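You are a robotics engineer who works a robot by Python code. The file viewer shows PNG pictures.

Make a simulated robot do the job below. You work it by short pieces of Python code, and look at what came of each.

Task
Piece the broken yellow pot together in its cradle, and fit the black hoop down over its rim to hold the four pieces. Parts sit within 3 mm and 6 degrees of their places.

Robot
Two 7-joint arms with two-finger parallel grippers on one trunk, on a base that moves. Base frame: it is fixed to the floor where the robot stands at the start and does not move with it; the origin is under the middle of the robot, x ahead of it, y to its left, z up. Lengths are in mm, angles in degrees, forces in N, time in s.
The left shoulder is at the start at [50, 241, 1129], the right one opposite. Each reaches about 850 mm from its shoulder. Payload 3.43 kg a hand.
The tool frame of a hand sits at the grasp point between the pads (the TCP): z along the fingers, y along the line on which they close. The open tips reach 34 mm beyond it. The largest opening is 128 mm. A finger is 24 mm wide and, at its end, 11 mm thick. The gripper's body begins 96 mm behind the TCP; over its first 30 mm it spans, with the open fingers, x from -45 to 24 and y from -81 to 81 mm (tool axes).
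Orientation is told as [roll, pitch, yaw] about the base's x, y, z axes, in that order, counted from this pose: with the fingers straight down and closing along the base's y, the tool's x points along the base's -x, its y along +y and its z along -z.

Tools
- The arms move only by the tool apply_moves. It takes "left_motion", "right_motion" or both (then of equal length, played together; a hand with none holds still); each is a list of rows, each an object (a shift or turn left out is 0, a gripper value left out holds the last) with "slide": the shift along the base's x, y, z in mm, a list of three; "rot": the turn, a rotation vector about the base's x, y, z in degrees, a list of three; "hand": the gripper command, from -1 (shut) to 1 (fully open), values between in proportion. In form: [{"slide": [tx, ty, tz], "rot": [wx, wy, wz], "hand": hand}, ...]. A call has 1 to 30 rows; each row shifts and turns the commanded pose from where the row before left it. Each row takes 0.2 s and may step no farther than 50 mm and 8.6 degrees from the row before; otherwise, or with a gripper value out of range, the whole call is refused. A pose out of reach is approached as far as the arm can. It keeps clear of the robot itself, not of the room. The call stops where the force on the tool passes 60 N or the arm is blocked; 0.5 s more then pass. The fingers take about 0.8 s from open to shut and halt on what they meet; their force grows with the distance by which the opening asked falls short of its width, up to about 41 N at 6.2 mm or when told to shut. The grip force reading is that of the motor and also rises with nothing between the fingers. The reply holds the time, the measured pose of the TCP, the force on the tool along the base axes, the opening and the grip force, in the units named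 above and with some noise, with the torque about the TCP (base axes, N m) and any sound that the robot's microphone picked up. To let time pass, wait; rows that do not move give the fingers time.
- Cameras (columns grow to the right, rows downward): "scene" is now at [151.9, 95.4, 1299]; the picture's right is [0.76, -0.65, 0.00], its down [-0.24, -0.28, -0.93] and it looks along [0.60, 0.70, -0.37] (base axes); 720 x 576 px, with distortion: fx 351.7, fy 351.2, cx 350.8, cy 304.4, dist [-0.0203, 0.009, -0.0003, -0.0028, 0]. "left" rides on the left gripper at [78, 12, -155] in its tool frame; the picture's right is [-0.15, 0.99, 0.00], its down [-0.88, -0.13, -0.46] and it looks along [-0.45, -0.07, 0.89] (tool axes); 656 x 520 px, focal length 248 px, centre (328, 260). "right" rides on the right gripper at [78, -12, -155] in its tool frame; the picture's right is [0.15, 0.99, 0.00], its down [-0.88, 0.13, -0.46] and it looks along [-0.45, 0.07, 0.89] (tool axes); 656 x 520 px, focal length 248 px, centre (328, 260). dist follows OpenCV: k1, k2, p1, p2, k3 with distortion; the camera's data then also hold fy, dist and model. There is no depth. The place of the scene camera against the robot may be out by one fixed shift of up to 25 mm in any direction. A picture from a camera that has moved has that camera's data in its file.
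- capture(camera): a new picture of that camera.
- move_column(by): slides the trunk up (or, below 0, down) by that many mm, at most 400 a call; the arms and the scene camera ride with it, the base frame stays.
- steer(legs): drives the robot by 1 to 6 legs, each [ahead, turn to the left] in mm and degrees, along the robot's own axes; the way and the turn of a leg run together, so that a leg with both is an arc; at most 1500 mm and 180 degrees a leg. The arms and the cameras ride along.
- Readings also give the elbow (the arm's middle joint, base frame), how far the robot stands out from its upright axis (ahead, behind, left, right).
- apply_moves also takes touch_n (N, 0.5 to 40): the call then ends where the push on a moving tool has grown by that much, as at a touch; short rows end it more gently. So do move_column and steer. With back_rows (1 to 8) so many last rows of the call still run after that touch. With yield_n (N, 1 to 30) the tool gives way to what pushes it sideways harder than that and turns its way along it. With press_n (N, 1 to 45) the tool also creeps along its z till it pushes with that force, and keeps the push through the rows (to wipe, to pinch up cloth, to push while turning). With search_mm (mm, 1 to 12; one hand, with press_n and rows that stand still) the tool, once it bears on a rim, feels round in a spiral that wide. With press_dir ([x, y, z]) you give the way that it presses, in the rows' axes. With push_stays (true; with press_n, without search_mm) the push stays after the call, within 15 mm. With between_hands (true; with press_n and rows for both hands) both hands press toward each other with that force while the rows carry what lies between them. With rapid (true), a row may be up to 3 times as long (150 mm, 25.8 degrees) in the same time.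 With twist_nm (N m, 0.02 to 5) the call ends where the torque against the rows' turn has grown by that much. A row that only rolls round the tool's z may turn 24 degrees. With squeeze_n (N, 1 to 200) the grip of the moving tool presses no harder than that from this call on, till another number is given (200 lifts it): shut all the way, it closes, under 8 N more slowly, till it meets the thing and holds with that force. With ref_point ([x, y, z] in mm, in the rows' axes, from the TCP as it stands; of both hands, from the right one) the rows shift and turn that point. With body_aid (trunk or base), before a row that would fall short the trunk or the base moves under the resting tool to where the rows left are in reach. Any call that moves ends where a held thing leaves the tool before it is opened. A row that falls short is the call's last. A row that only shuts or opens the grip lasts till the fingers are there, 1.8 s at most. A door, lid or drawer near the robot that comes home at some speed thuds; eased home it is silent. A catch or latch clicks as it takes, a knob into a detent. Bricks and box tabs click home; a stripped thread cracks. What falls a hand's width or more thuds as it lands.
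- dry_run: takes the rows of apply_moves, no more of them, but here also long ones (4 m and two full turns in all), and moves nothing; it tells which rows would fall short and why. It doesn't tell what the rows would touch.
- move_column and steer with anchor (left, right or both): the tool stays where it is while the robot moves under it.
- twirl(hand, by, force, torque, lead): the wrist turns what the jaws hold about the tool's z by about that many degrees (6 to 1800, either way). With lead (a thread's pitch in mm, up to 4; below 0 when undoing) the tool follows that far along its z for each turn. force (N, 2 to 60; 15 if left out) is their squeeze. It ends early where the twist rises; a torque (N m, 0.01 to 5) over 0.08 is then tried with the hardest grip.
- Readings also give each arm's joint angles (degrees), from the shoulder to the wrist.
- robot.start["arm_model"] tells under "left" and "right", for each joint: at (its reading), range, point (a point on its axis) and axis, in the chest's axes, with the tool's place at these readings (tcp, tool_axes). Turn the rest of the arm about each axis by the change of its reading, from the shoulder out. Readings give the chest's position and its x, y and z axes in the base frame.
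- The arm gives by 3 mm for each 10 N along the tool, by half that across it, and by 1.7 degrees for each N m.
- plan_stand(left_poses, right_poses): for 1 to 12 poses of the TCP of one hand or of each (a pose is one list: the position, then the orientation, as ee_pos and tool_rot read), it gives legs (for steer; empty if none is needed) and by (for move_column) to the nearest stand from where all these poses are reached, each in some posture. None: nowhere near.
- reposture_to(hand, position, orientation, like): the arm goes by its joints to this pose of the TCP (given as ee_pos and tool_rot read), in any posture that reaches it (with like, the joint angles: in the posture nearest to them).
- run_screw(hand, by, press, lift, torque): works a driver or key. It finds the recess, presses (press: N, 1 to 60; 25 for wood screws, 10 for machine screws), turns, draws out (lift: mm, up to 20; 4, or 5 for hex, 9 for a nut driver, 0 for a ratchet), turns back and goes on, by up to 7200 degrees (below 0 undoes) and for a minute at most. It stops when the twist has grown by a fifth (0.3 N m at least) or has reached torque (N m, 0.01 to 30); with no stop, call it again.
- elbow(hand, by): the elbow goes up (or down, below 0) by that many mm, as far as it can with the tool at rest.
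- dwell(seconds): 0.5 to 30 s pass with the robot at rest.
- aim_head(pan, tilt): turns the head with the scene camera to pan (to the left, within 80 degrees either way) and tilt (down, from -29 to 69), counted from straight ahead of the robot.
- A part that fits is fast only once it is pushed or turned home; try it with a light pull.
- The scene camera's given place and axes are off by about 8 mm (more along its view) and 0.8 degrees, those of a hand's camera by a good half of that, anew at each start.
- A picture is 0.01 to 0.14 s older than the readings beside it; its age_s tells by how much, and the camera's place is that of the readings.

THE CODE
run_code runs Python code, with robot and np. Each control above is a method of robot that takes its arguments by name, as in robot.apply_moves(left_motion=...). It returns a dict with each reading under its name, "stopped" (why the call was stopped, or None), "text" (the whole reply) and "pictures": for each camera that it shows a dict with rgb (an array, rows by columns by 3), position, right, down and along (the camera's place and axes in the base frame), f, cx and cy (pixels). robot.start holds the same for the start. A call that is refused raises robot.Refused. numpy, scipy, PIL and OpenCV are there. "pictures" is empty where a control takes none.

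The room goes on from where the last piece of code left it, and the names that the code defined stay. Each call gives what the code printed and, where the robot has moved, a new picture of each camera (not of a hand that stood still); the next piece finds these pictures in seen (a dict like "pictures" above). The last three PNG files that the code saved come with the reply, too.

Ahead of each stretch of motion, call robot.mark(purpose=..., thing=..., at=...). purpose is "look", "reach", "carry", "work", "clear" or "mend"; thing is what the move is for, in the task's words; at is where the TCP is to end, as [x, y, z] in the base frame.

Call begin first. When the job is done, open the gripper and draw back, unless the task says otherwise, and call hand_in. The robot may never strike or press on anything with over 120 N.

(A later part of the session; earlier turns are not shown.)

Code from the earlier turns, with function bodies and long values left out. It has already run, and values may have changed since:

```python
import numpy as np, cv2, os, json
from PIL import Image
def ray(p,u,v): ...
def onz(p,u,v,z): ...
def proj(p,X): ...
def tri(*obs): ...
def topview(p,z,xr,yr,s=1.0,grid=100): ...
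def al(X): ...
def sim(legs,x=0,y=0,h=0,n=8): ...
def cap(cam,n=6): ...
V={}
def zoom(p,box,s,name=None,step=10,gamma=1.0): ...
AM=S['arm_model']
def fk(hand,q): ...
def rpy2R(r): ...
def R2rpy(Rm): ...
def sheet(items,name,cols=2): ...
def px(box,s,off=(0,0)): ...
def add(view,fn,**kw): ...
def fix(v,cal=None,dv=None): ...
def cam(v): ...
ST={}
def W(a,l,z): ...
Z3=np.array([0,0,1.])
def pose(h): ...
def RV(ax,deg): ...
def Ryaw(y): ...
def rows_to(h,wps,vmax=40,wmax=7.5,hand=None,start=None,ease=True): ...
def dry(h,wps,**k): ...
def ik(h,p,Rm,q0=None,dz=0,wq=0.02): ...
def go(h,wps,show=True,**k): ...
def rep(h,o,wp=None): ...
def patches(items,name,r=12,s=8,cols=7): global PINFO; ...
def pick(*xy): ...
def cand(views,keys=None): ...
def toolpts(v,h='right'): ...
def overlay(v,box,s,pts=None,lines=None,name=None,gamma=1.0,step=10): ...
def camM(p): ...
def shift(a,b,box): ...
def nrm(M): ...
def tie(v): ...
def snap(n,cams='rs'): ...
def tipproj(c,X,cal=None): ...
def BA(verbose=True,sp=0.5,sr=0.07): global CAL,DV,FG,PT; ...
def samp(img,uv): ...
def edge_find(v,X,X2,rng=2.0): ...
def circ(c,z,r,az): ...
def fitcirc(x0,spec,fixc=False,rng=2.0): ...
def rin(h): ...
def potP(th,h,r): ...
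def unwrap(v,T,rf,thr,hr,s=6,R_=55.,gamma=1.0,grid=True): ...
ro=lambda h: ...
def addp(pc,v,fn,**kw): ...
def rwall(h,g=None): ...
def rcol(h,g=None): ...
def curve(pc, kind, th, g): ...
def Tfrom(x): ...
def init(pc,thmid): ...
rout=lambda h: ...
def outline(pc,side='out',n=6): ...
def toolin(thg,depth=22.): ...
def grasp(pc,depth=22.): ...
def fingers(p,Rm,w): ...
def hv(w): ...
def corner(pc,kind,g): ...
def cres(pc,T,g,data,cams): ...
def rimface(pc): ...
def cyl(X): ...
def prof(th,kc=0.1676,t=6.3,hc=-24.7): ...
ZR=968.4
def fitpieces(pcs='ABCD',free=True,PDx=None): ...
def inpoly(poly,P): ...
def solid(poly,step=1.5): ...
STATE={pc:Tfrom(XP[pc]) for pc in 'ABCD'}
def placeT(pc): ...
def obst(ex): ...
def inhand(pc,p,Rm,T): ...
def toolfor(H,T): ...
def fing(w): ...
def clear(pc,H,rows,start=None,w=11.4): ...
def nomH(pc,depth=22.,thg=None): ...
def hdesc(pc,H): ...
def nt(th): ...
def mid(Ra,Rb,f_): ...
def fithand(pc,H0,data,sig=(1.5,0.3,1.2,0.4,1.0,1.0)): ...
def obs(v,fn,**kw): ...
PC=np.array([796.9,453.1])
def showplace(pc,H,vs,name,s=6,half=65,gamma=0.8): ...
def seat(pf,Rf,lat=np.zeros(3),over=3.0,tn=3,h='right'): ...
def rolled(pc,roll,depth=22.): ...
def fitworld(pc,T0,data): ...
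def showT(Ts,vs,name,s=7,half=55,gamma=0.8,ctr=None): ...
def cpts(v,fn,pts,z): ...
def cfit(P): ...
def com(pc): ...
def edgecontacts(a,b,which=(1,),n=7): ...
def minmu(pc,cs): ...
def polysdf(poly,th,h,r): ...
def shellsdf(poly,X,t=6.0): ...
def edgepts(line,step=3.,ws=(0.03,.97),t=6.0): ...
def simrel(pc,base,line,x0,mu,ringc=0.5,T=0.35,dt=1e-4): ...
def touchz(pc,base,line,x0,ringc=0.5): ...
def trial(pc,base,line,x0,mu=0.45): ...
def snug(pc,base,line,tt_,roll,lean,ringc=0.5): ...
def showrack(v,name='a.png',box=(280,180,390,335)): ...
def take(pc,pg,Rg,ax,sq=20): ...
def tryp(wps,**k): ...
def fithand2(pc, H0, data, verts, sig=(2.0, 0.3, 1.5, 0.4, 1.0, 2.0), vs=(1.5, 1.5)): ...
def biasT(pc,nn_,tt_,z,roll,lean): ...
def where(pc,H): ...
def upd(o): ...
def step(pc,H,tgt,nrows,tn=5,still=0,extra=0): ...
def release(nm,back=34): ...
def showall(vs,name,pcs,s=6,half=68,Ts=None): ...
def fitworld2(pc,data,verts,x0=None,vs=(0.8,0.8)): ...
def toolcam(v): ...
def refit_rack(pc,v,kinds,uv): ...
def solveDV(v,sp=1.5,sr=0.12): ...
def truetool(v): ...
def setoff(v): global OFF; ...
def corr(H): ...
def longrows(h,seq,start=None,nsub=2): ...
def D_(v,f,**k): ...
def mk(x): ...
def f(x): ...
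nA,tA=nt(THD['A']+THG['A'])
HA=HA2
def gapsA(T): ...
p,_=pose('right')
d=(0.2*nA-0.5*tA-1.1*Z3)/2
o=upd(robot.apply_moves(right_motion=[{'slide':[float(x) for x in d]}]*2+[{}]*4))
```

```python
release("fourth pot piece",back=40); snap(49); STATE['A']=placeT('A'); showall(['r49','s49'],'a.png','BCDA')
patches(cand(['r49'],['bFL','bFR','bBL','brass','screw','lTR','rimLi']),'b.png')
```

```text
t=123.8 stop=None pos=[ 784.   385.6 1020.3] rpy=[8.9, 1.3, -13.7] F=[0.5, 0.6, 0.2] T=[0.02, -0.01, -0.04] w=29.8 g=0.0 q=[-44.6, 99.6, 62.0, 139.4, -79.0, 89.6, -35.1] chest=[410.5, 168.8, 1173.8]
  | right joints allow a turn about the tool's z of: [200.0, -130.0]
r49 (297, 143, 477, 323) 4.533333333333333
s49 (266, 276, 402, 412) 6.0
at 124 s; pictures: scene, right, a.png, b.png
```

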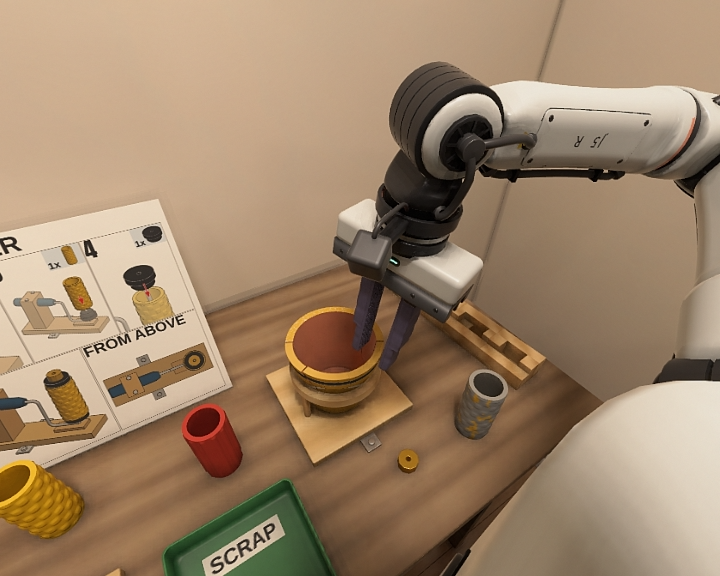

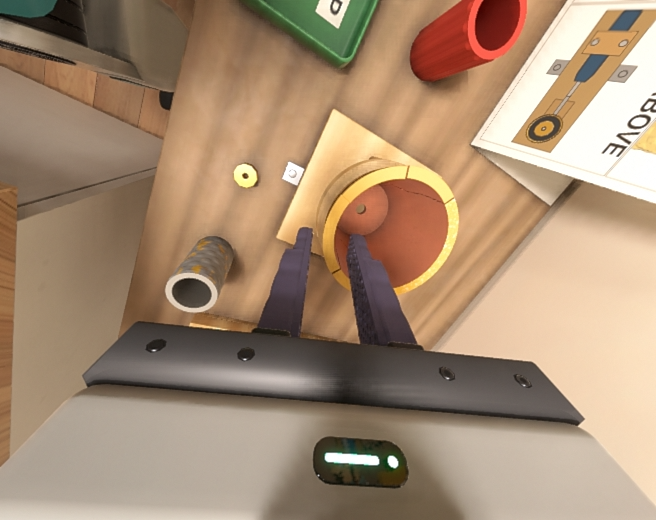

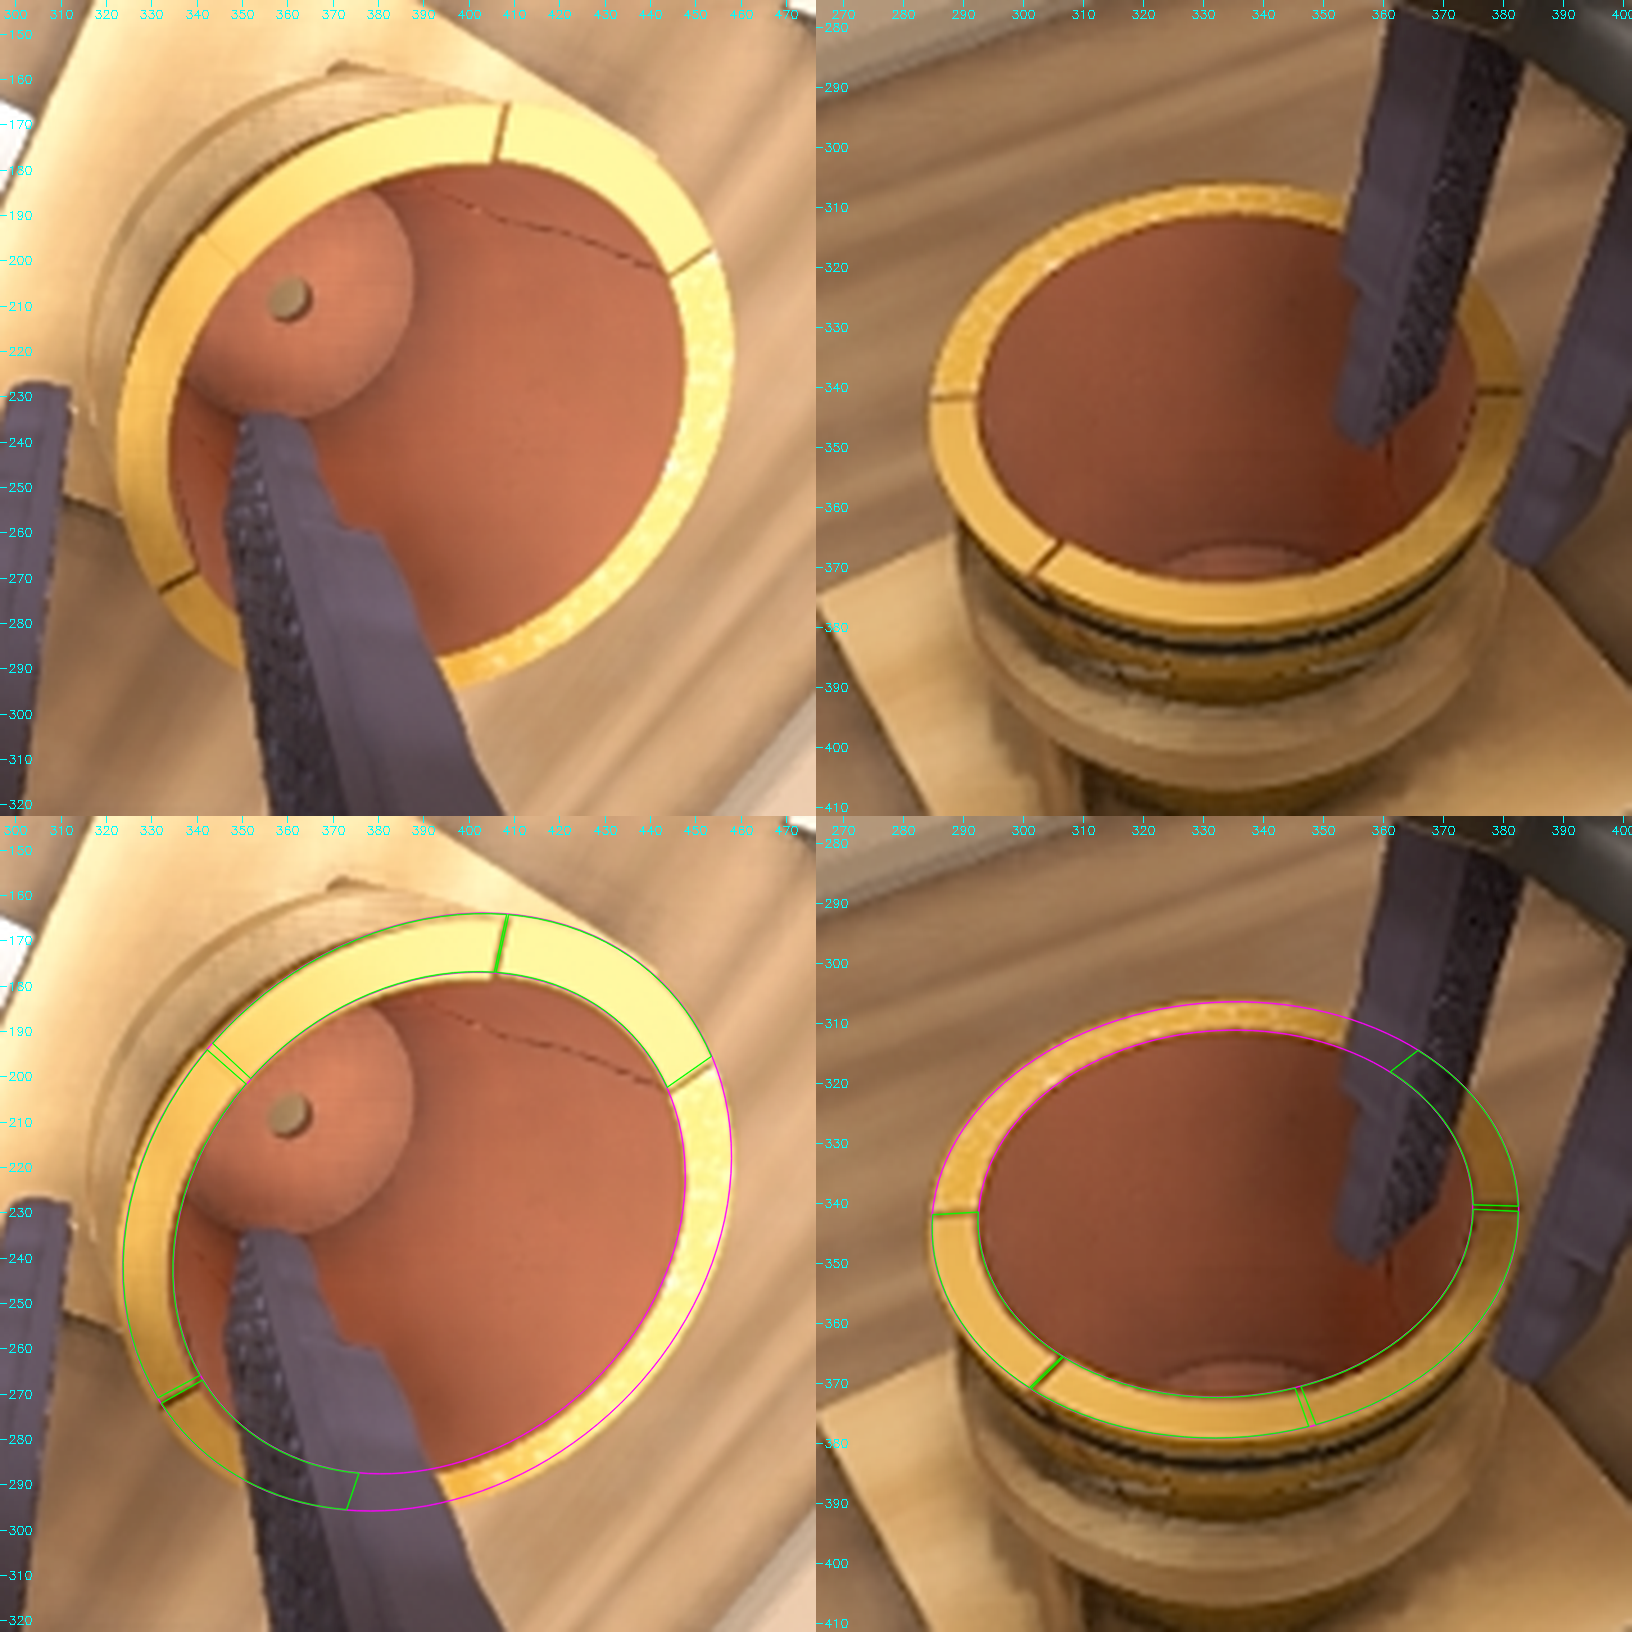

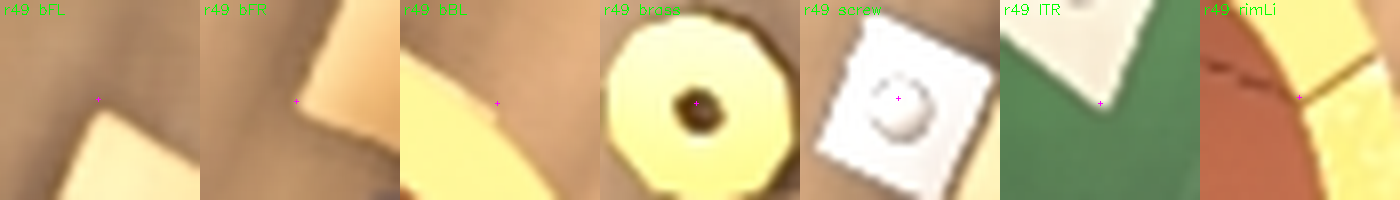

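```python
pick((101,106),(298,109),(698,110),(902,110),(1107,113),(1301,108)); solveDV('r49')
snap(49,'l')
HC=np.array([200.8,755.4])
for v in V:
    if v[0] in 'sl':
        c=cam(v); X=np.r_[HC,850]; 
        if (X-c['position'])@c['along']>50:
            uv=proj(c,X)[0]
            if 0<uv[0]<720 and 0<uv[1]<576: print(v,uv.round(),np.linalg.norm(X-c['position']).round(), c['position'].round())
ims=[]
for v in ['s0','s1','l0','l1','l49']:
    c=cam(v); X=np.r_[HC,850]; uv=proj(c,X)[0].astype(int)
    if (X-c['position'])@c['along']>50 and 0<uv[0]<720 and 0<uv[1]<576: ims.append(zoom(V[v],(uv[0]-45,uv[1]-45,uv[0]+45,uv[1]+45),9,gamma=.55)); print(v)
ims=ims+[np.zeros_like(ims[0])]*(len(ims)%2)
Image.fromarray(np.vstack([np.hstack(ims[i:i+2]) for i in range(0,len(ims),2)])).save('a.png')
Image.fromarray(V['s0']['rgb'].astype(np.uint8)).save('b.png')
```

```text
r49 DV [-0.9  -0.1  -0.53 -0.03  0.02  0.06] res [ 0.2  0.   0.1  0.3  0.1 -0.1  0.1  0.1 -0.2 -0.5 -0.3  0. ] tcp offset [-1.  -0.1 -0.6]
s0 [155. 423.] 806.0 [ 139.   99. 1313.]
l0 [490.  41.] 539.0 [ 284.  504. 1319.]
l1 [280. 257.] 535.0 [  10.  584. 1319.]
l49 [283. 249.] 569.0 [   9.  585. 1358.]
s0
l0
l1
l49
at 124 s; pictures: a.png, b.png
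```

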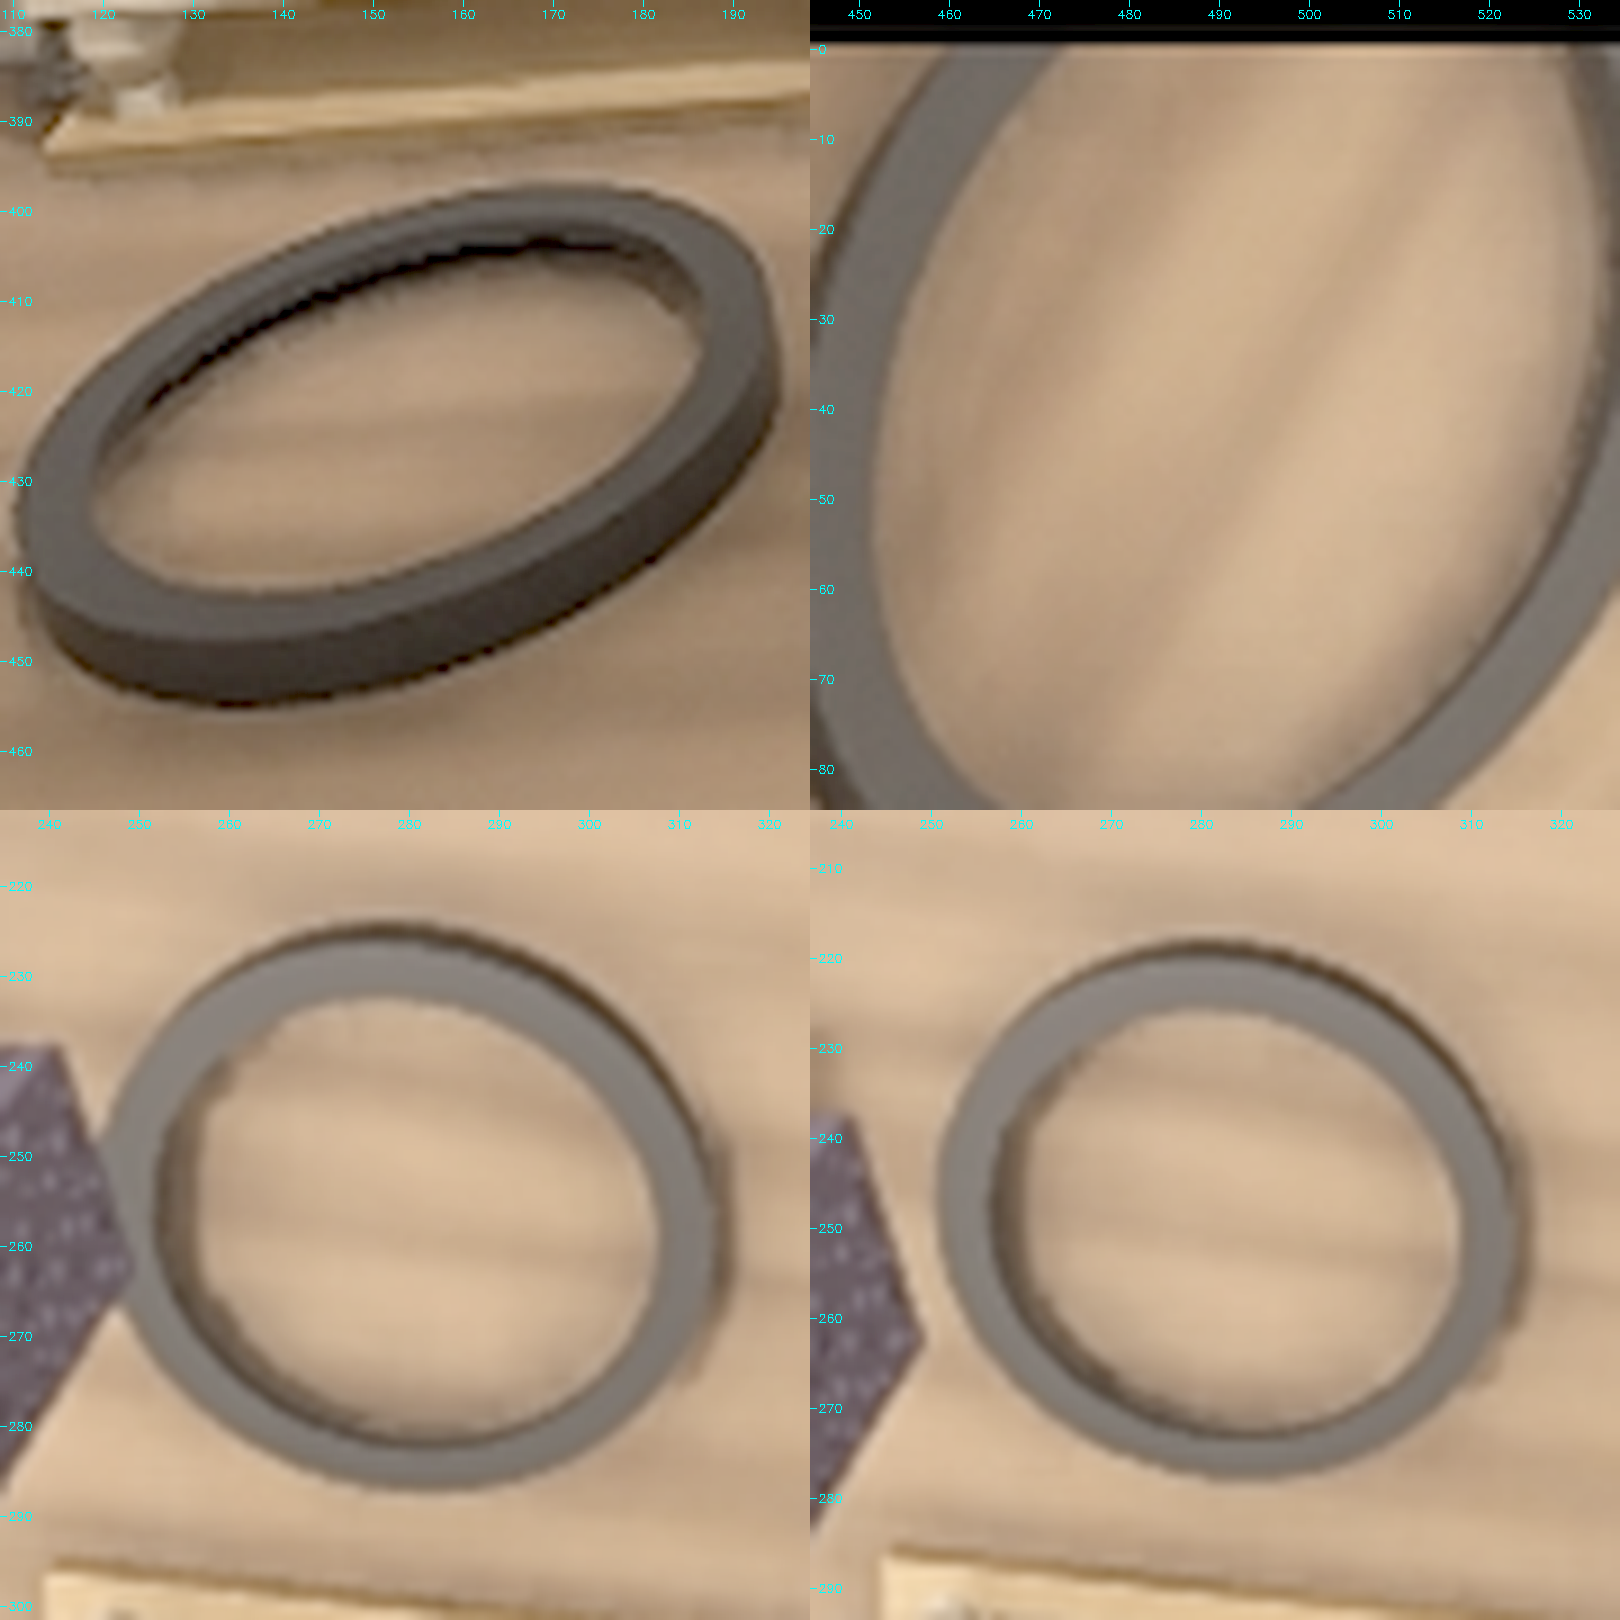

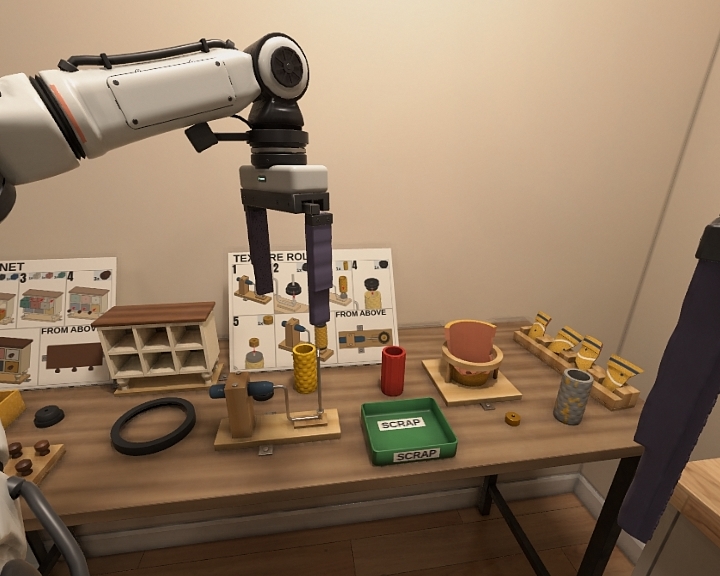

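```python
az=np.arange(0,360,10.)
# rim radii as it stands
def edge_r(v,ctr,z,r0,ths,sign,span=3.0,ch=2):
    c=cam(v); im=c['rgb'].astype(float); g=im[...,1] if ch==1 else im[...,:3].mean(2); out=[]
    from scipy.ndimage import map_coordinates
    rs=np.arange(r0-span,r0+span+.01,.1)
    for th in ths:
        X=np.c_[ctr[0]+rs*np.cos(np.radians(th)),ctr[1]+rs*np.sin(np.radians(th)),0*rs+z]; uv=proj(c,X)
        f_=map_coordinates(g,[uv[:,1],uv[:,0]],order=3); d=sign*np.gradient(f_); i=d.argmax(); out.append((rs[i],d[i]))
    return np.array(out)
for v in ['r49','s49']:
    e=edge_r(v,PC,ZR,55.4,az,+1,ch=1); print(v,dict(zip(az.astype(int).tolist(),e[:,0].round(1).tolist())))
pl,Rl=pose('left'); print(pl,ST['left_joint angles'],ST['chest position'])
def hoopgrip(ctr,ztop,yaw,depth=9.):
    Rm=Ryaw(yaw); return np.r_[ctr,ztop+34-depth]-64.0*Rm[:,1],Rm
pgH,RgH=hoopgrip(HC,857,0); ppH,RpH=hoopgrip(PC,ZR+9.5,-75)
seqL=[(pgH+[0,0,120],Ryaw(12)),(pgH+[0,0,40],RgH),(pgH,RgH),(pgH+[0,0,120],RgH),(W(690,60,1090),Ryaw(-22)),(W(715,-200,1090),Ryaw(-55)),(ppH+[0,0,45],RpH),(ppH,RpH)]
q=np.array(ST['left_joint angles'])
for P,Q in seqL:
    r=ik('left',P,Q,q); q=r[0]; print(np.round(al(P)),round(P[2]),np.round(R2rpy(Q)),r,np.round(al(r[2])))
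print(AM['left']['range'])
prest,Rrest=W(795,-640,1045),Ryaw(45)
print(ik('right',prest,Rrest))
print(robot.dry_run(left_motion=longrows('left',seqL),right_motion=longrows('right',[(prest,Rrest)]*len(seqL)))['text'])
```

```text
r49 {0: 57.5, 10: 55.8, 20: 55.9, 30: 55.8, 40: 55.6, 50: 55.5, 60: 55.6, 70: 55.8, 80: 55.6, 90: 55.5, 100: 55.3, 110: 55.2, 120: 55.5, 130: 55.6, 140: 55.7, 150: 55.8, 160: 55.8, 170: 56.4, 180: 55.4, 190: 55.4, 200: 55.7, 210: 56.0, 220: 56.3, 230: 56.9, 240: 56.9, 250: 56.8, 260: 56.8, 270: 56.8, 280: 56.7, 290: 56.3, 300: 56.5, 310: 57.2, 320: 52.7, 330: 58.2, 340: 53.9, 350: 58.4}
s49 {0: 55.5, 10: 56.1, 20: 55.8, 30: 55.4, 40: 56.0, 50: 55.4, 60: 55.4, 70: 55.4, 80: 55.3, 90: 55.3, 100: 55.4, 110: 55.3, 120: 55.5, 130: 55.9, 140: 56.2, 150: 56.5, 160: 56.3, 170: 57.1, 180: 55.4, 190: 56.0, 200: 56.0, 210: 56.1, 220: 56.7, 230: 57.7, 240: 57.3, 250: 57.3, 260: 57.1, 270: 56.7, 280: 56.3, 290: 56.9, 300: 56.6, 310: 56.2, 320: 58.4, 330: 53.2, 340: 56.6, 350: 53.9}
[  45.2  653.4 1207.1] [-1.4, 124.1, 16.5, 84.0, 123.8, -105.6, 4.3] [410.5, 168.8, 1173.8]
[691. 202.] 1002 [ 0.  0. 12.] (array([-36., 128.,  29., 103., 117., -72., -31.]), 0.0, array([   4.,  481., 1324.])) [408. 255.]
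[691. 202.] 922 [0. 0. 0.] (array([-47., 128.,  28., 104., 111., -61., -40.]), 0.0, array([  10.,  504., 1296.])) [430. 262.]
[691. 202.] 882 [0. 0. 0.] (array([-53., 129.,  27., 103., 108., -56., -39.]), 0.0, array([  19.,  518., 1283.])) [447. 262.]
[691. 202.] 1002 [0. 0. 0.] (array([-37., 127.,  31., 103., 116., -73., -43.]), 0.0, array([   1.,  482., 1319.])) [407. 258.]
[690.  60.] 1090 [  0.   0. -22.] (array([-33., 140.,  47., 110., 129., -78., -46.]), 0.0, array([  56.,  479., 1374.])) [434. 210.]
[ 715. -200.] 1090 [  0.   0. -55.] (array([-64., 147.,  90., 118., 115., -75., -43.]), 98.5, array([ 118.,  563., 1291.])) [538. 203.]
[ 763. -385.] 1048 [  0.   0. -75.] (array([-66., 147.,  82., 124., 107., -47., -58.]), 240.2, array([ 119.,  567., 1281.])) [542. 204.]
[ 763. -385.] 1003 [  0.   0. -75.] (array([-66., 147.,  77., 126., 104., -43., -58.]), 244.9, array([ 119.,  568., 1280.])) [543. 205.]
[[-66.0, 170.0], [-23.0, 147.0], [-147.0, 147.0], [2.0, 144.0], [-164.0, 164.0], [-115.0, 115.0], [-172.0, 172.0]]
(array([  25.,  116.,  -23.,  112.,  -67.,   85., -141.]), 0.0, array([ 916.,   31., 1298.]))
left hand would fall short: row 11, 12, 13, 14, 15, 16 (row 11: joint 1, 2 at its end (1 is at the shoulder); short by 25.0 mm and 3.0 degrees; no clear posture reaches the last pose from here; it does with the tool turned by [8.0, -29.0, 0.0] degrees about the base axes; with body_aid the robot looks for a place from which the rows are in reach)
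at 124 s; pictures: scene
```

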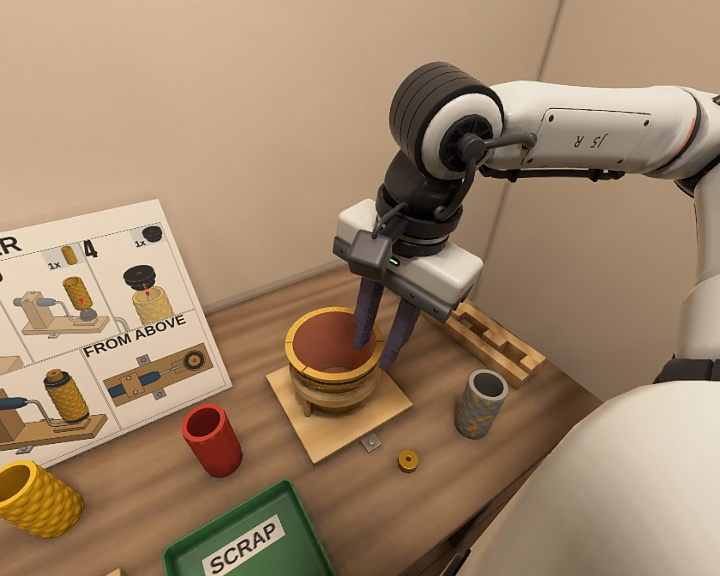

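```python
print(ST['stands out'],ST['robot x, y, heading'])
def P6(p,Rm): return [float(x) for x in np.r_[p,R2rpy(Rm)]]
for nm,lp in [('both',[P6(pgH,RgH),P6(pgH+[0,0,120],RgH),P6(ppH+[0,0,45],RpH),P6(ppH,RpH)]),('pot',[P6(ppH+[0,0,45],RpH),P6(ppH,RpH)])]:
    r=robot.plan_stand(left_poses=lp); print(nm,{k:r[k] for k in r if k in('legs','by','text')} if r else r)
ims=[V[v]['rgb'].astype(np.uint8) for v in ['l49','r42','r33','r2']]
Image.fromarray(np.vstack([np.hstack(ims[:2]),np.hstack(ims[2:])])).save('a.png')
print(robot.start['text'] if 'text' in robot.start else robot.start.keys())
```

```text
[405.0, 280.0, 571.0, 608.0] [412.7, 166.5, 73.4]
both {'text': 'legs: [[75.0, 0.0], [0.0, -15.0]]\nby: 0.0', 'legs': [[75.0, 0.0], [0.0, -15.0]], 'by': 0.0}
pot {'text': 'legs: [[0.0, -30.0]]\nby: 0.0', 'legs': [[0.0, -30.0]], 'by': 0.0}
t: 0.0
left_ee_pos: [359.6, 490.3, 1168.5]
left_tool_rot: [0.0, -0.1, 0.1]
left_contact_force: [-0.3, 0.1, 0.9]
left_ft_torque: [0.01, 0.01, 0.03]
left_width: 128.1
left_gripper_force: 0.2
left_joint angles: [-1.6, 124.8, 16.8, 83.1, 124.3, -106.2, 3.9]
left_elbow: [73.2, 489.8, 1311.0]
right_ee_pos: [303.6, 29.4, 1199.8]
right_tool_rot: [0.0, 0.1, 0.0]
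right_contact_force: [1.0, 0.0, 0.5]
right_ft_torque: [0.0, 0.0, 0.02]
right_width: 128.2
right_gripper_force: 0.2
right_joint angles: [121.8, 2.8, -66.1, 83.4, -57.9, 115.2, -85.1]
right_elbow: [311.6, -236.8, 1298.0]
trunk travel left (down, up): [-300.0, 101.0]
robot x, y, heading: [1.4, 1.7, -0.0]
stands out: [405.0, 280.0, 571.0, 302.0]
chest position: [-0.6, 0.4, 1127.7]
chest axes: [[1.0, 0.0, 0.0], [0.0, 1.0, 0.0], [0.0, 0.0, 1.0]]
head pan, tilt: [49.3, 21.9]
at 124 s; pictures: scene, a.png
```

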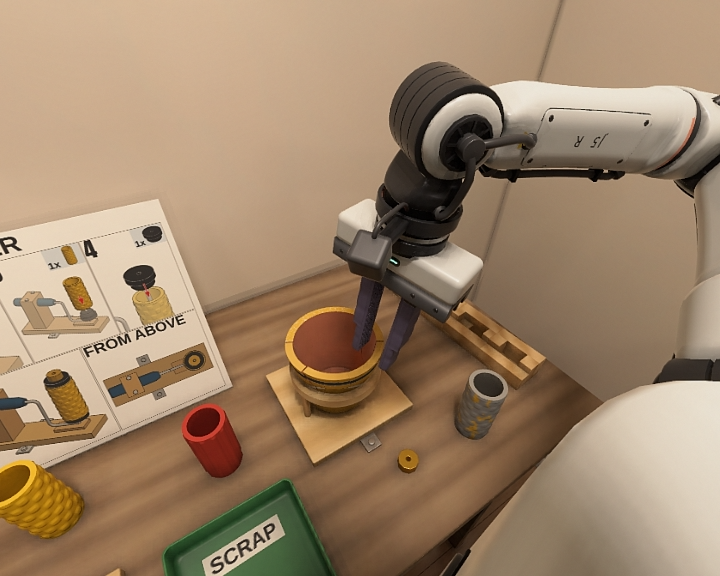

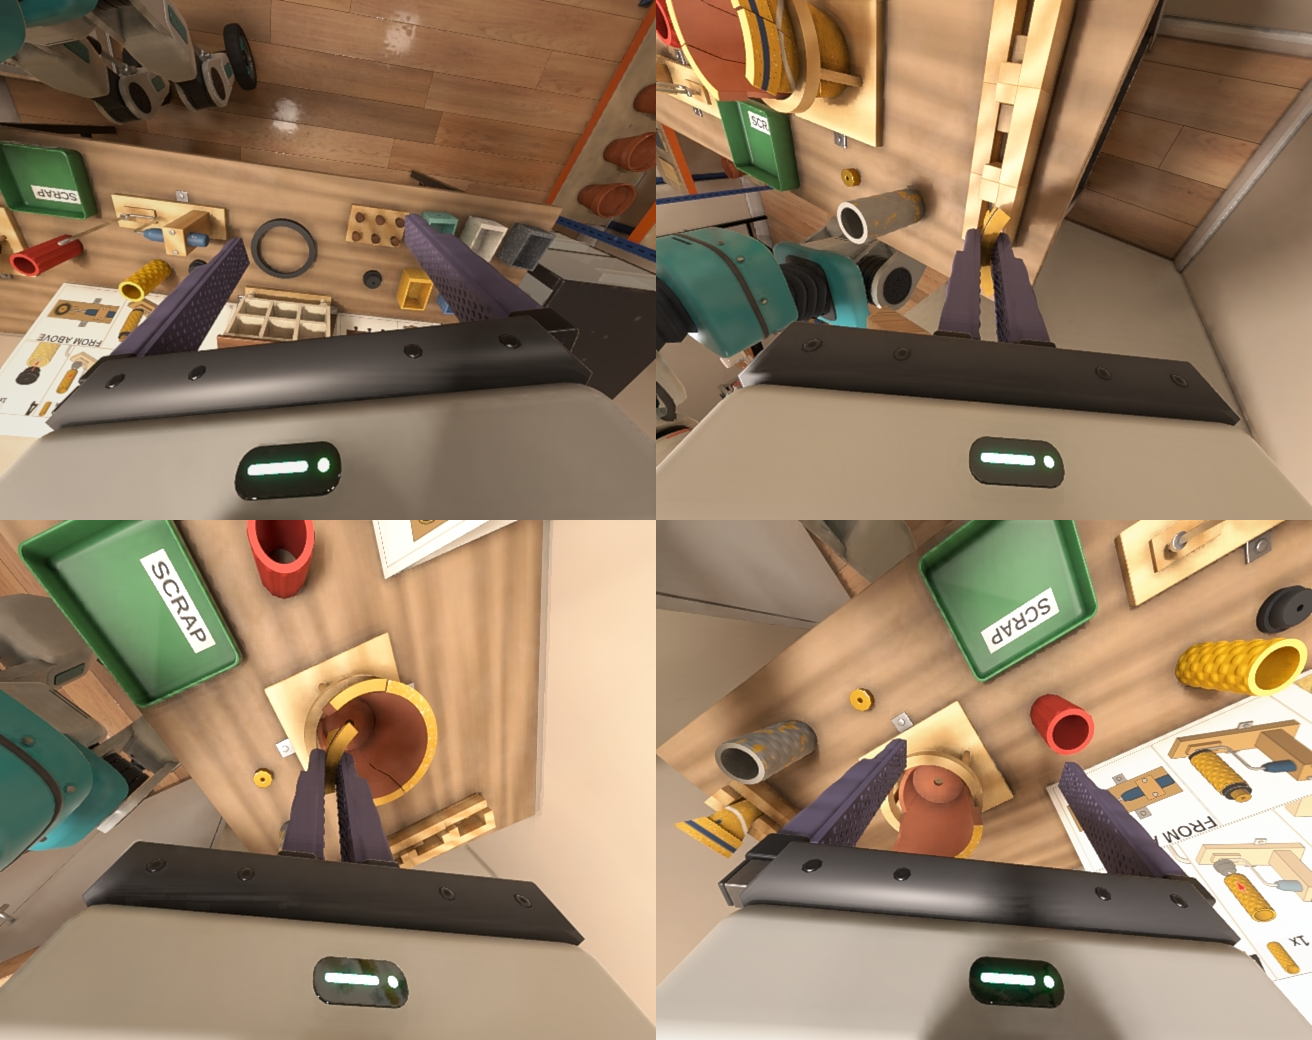

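```python
def RB(x,y,z,st=None):
    X,Y,h=(st or ST)['robot x, y, heading']; h=np.radians(h)
    return np.array([X+x*np.cos(h)-y*np.sin(h),Y+x*np.sin(h)+y*np.cos(h),z])
def gridov(v,box,s,z=0,gamma=.6,fr='rb'):
    ln=[]; c=cam(v)
    im=zoom(V[v],box,s,gamma=gamma).copy()
    for x in range(-400,601,100):
        for y in range(-500,501,100):
            X=RB(x,y,z)
            if (X-c['position'])@c['along']<100: continue
            u=proj(c,X)[0]; p=(int((u[0]-box[0]+.5)*s),int((u[1]-box[1]+.5)*s))
            if 0<p[0]<im.shape[1] and 0<p[1]<im.shape[0]: cv2.circle(im,p,2,(0,255,0),-1); cv2.putText(im,f'{x//100},{y//100}',(p[0]+2,p[1]-2),0,0.38,(0,255,0),1)
    return im
Image.fromarray(np.vstack([gridov('l49',(0,0,400,170),4),gridov('l1',(0,0,400,170),4)])).save('a.png')
Image.fromarray(np.hstack([gridov('r49',(0,0,220,330),4),gridov('r39',(0,50,220,380),4)])).save('b.png')
Image.fromarray(np.hstack([gridov('r40',(0,150,220,400),4),gridov('r40',(200,150,420,400),4)])).save('c.png')
```

```text
at 124 s; pictures: a.png, b.png, c.png
```

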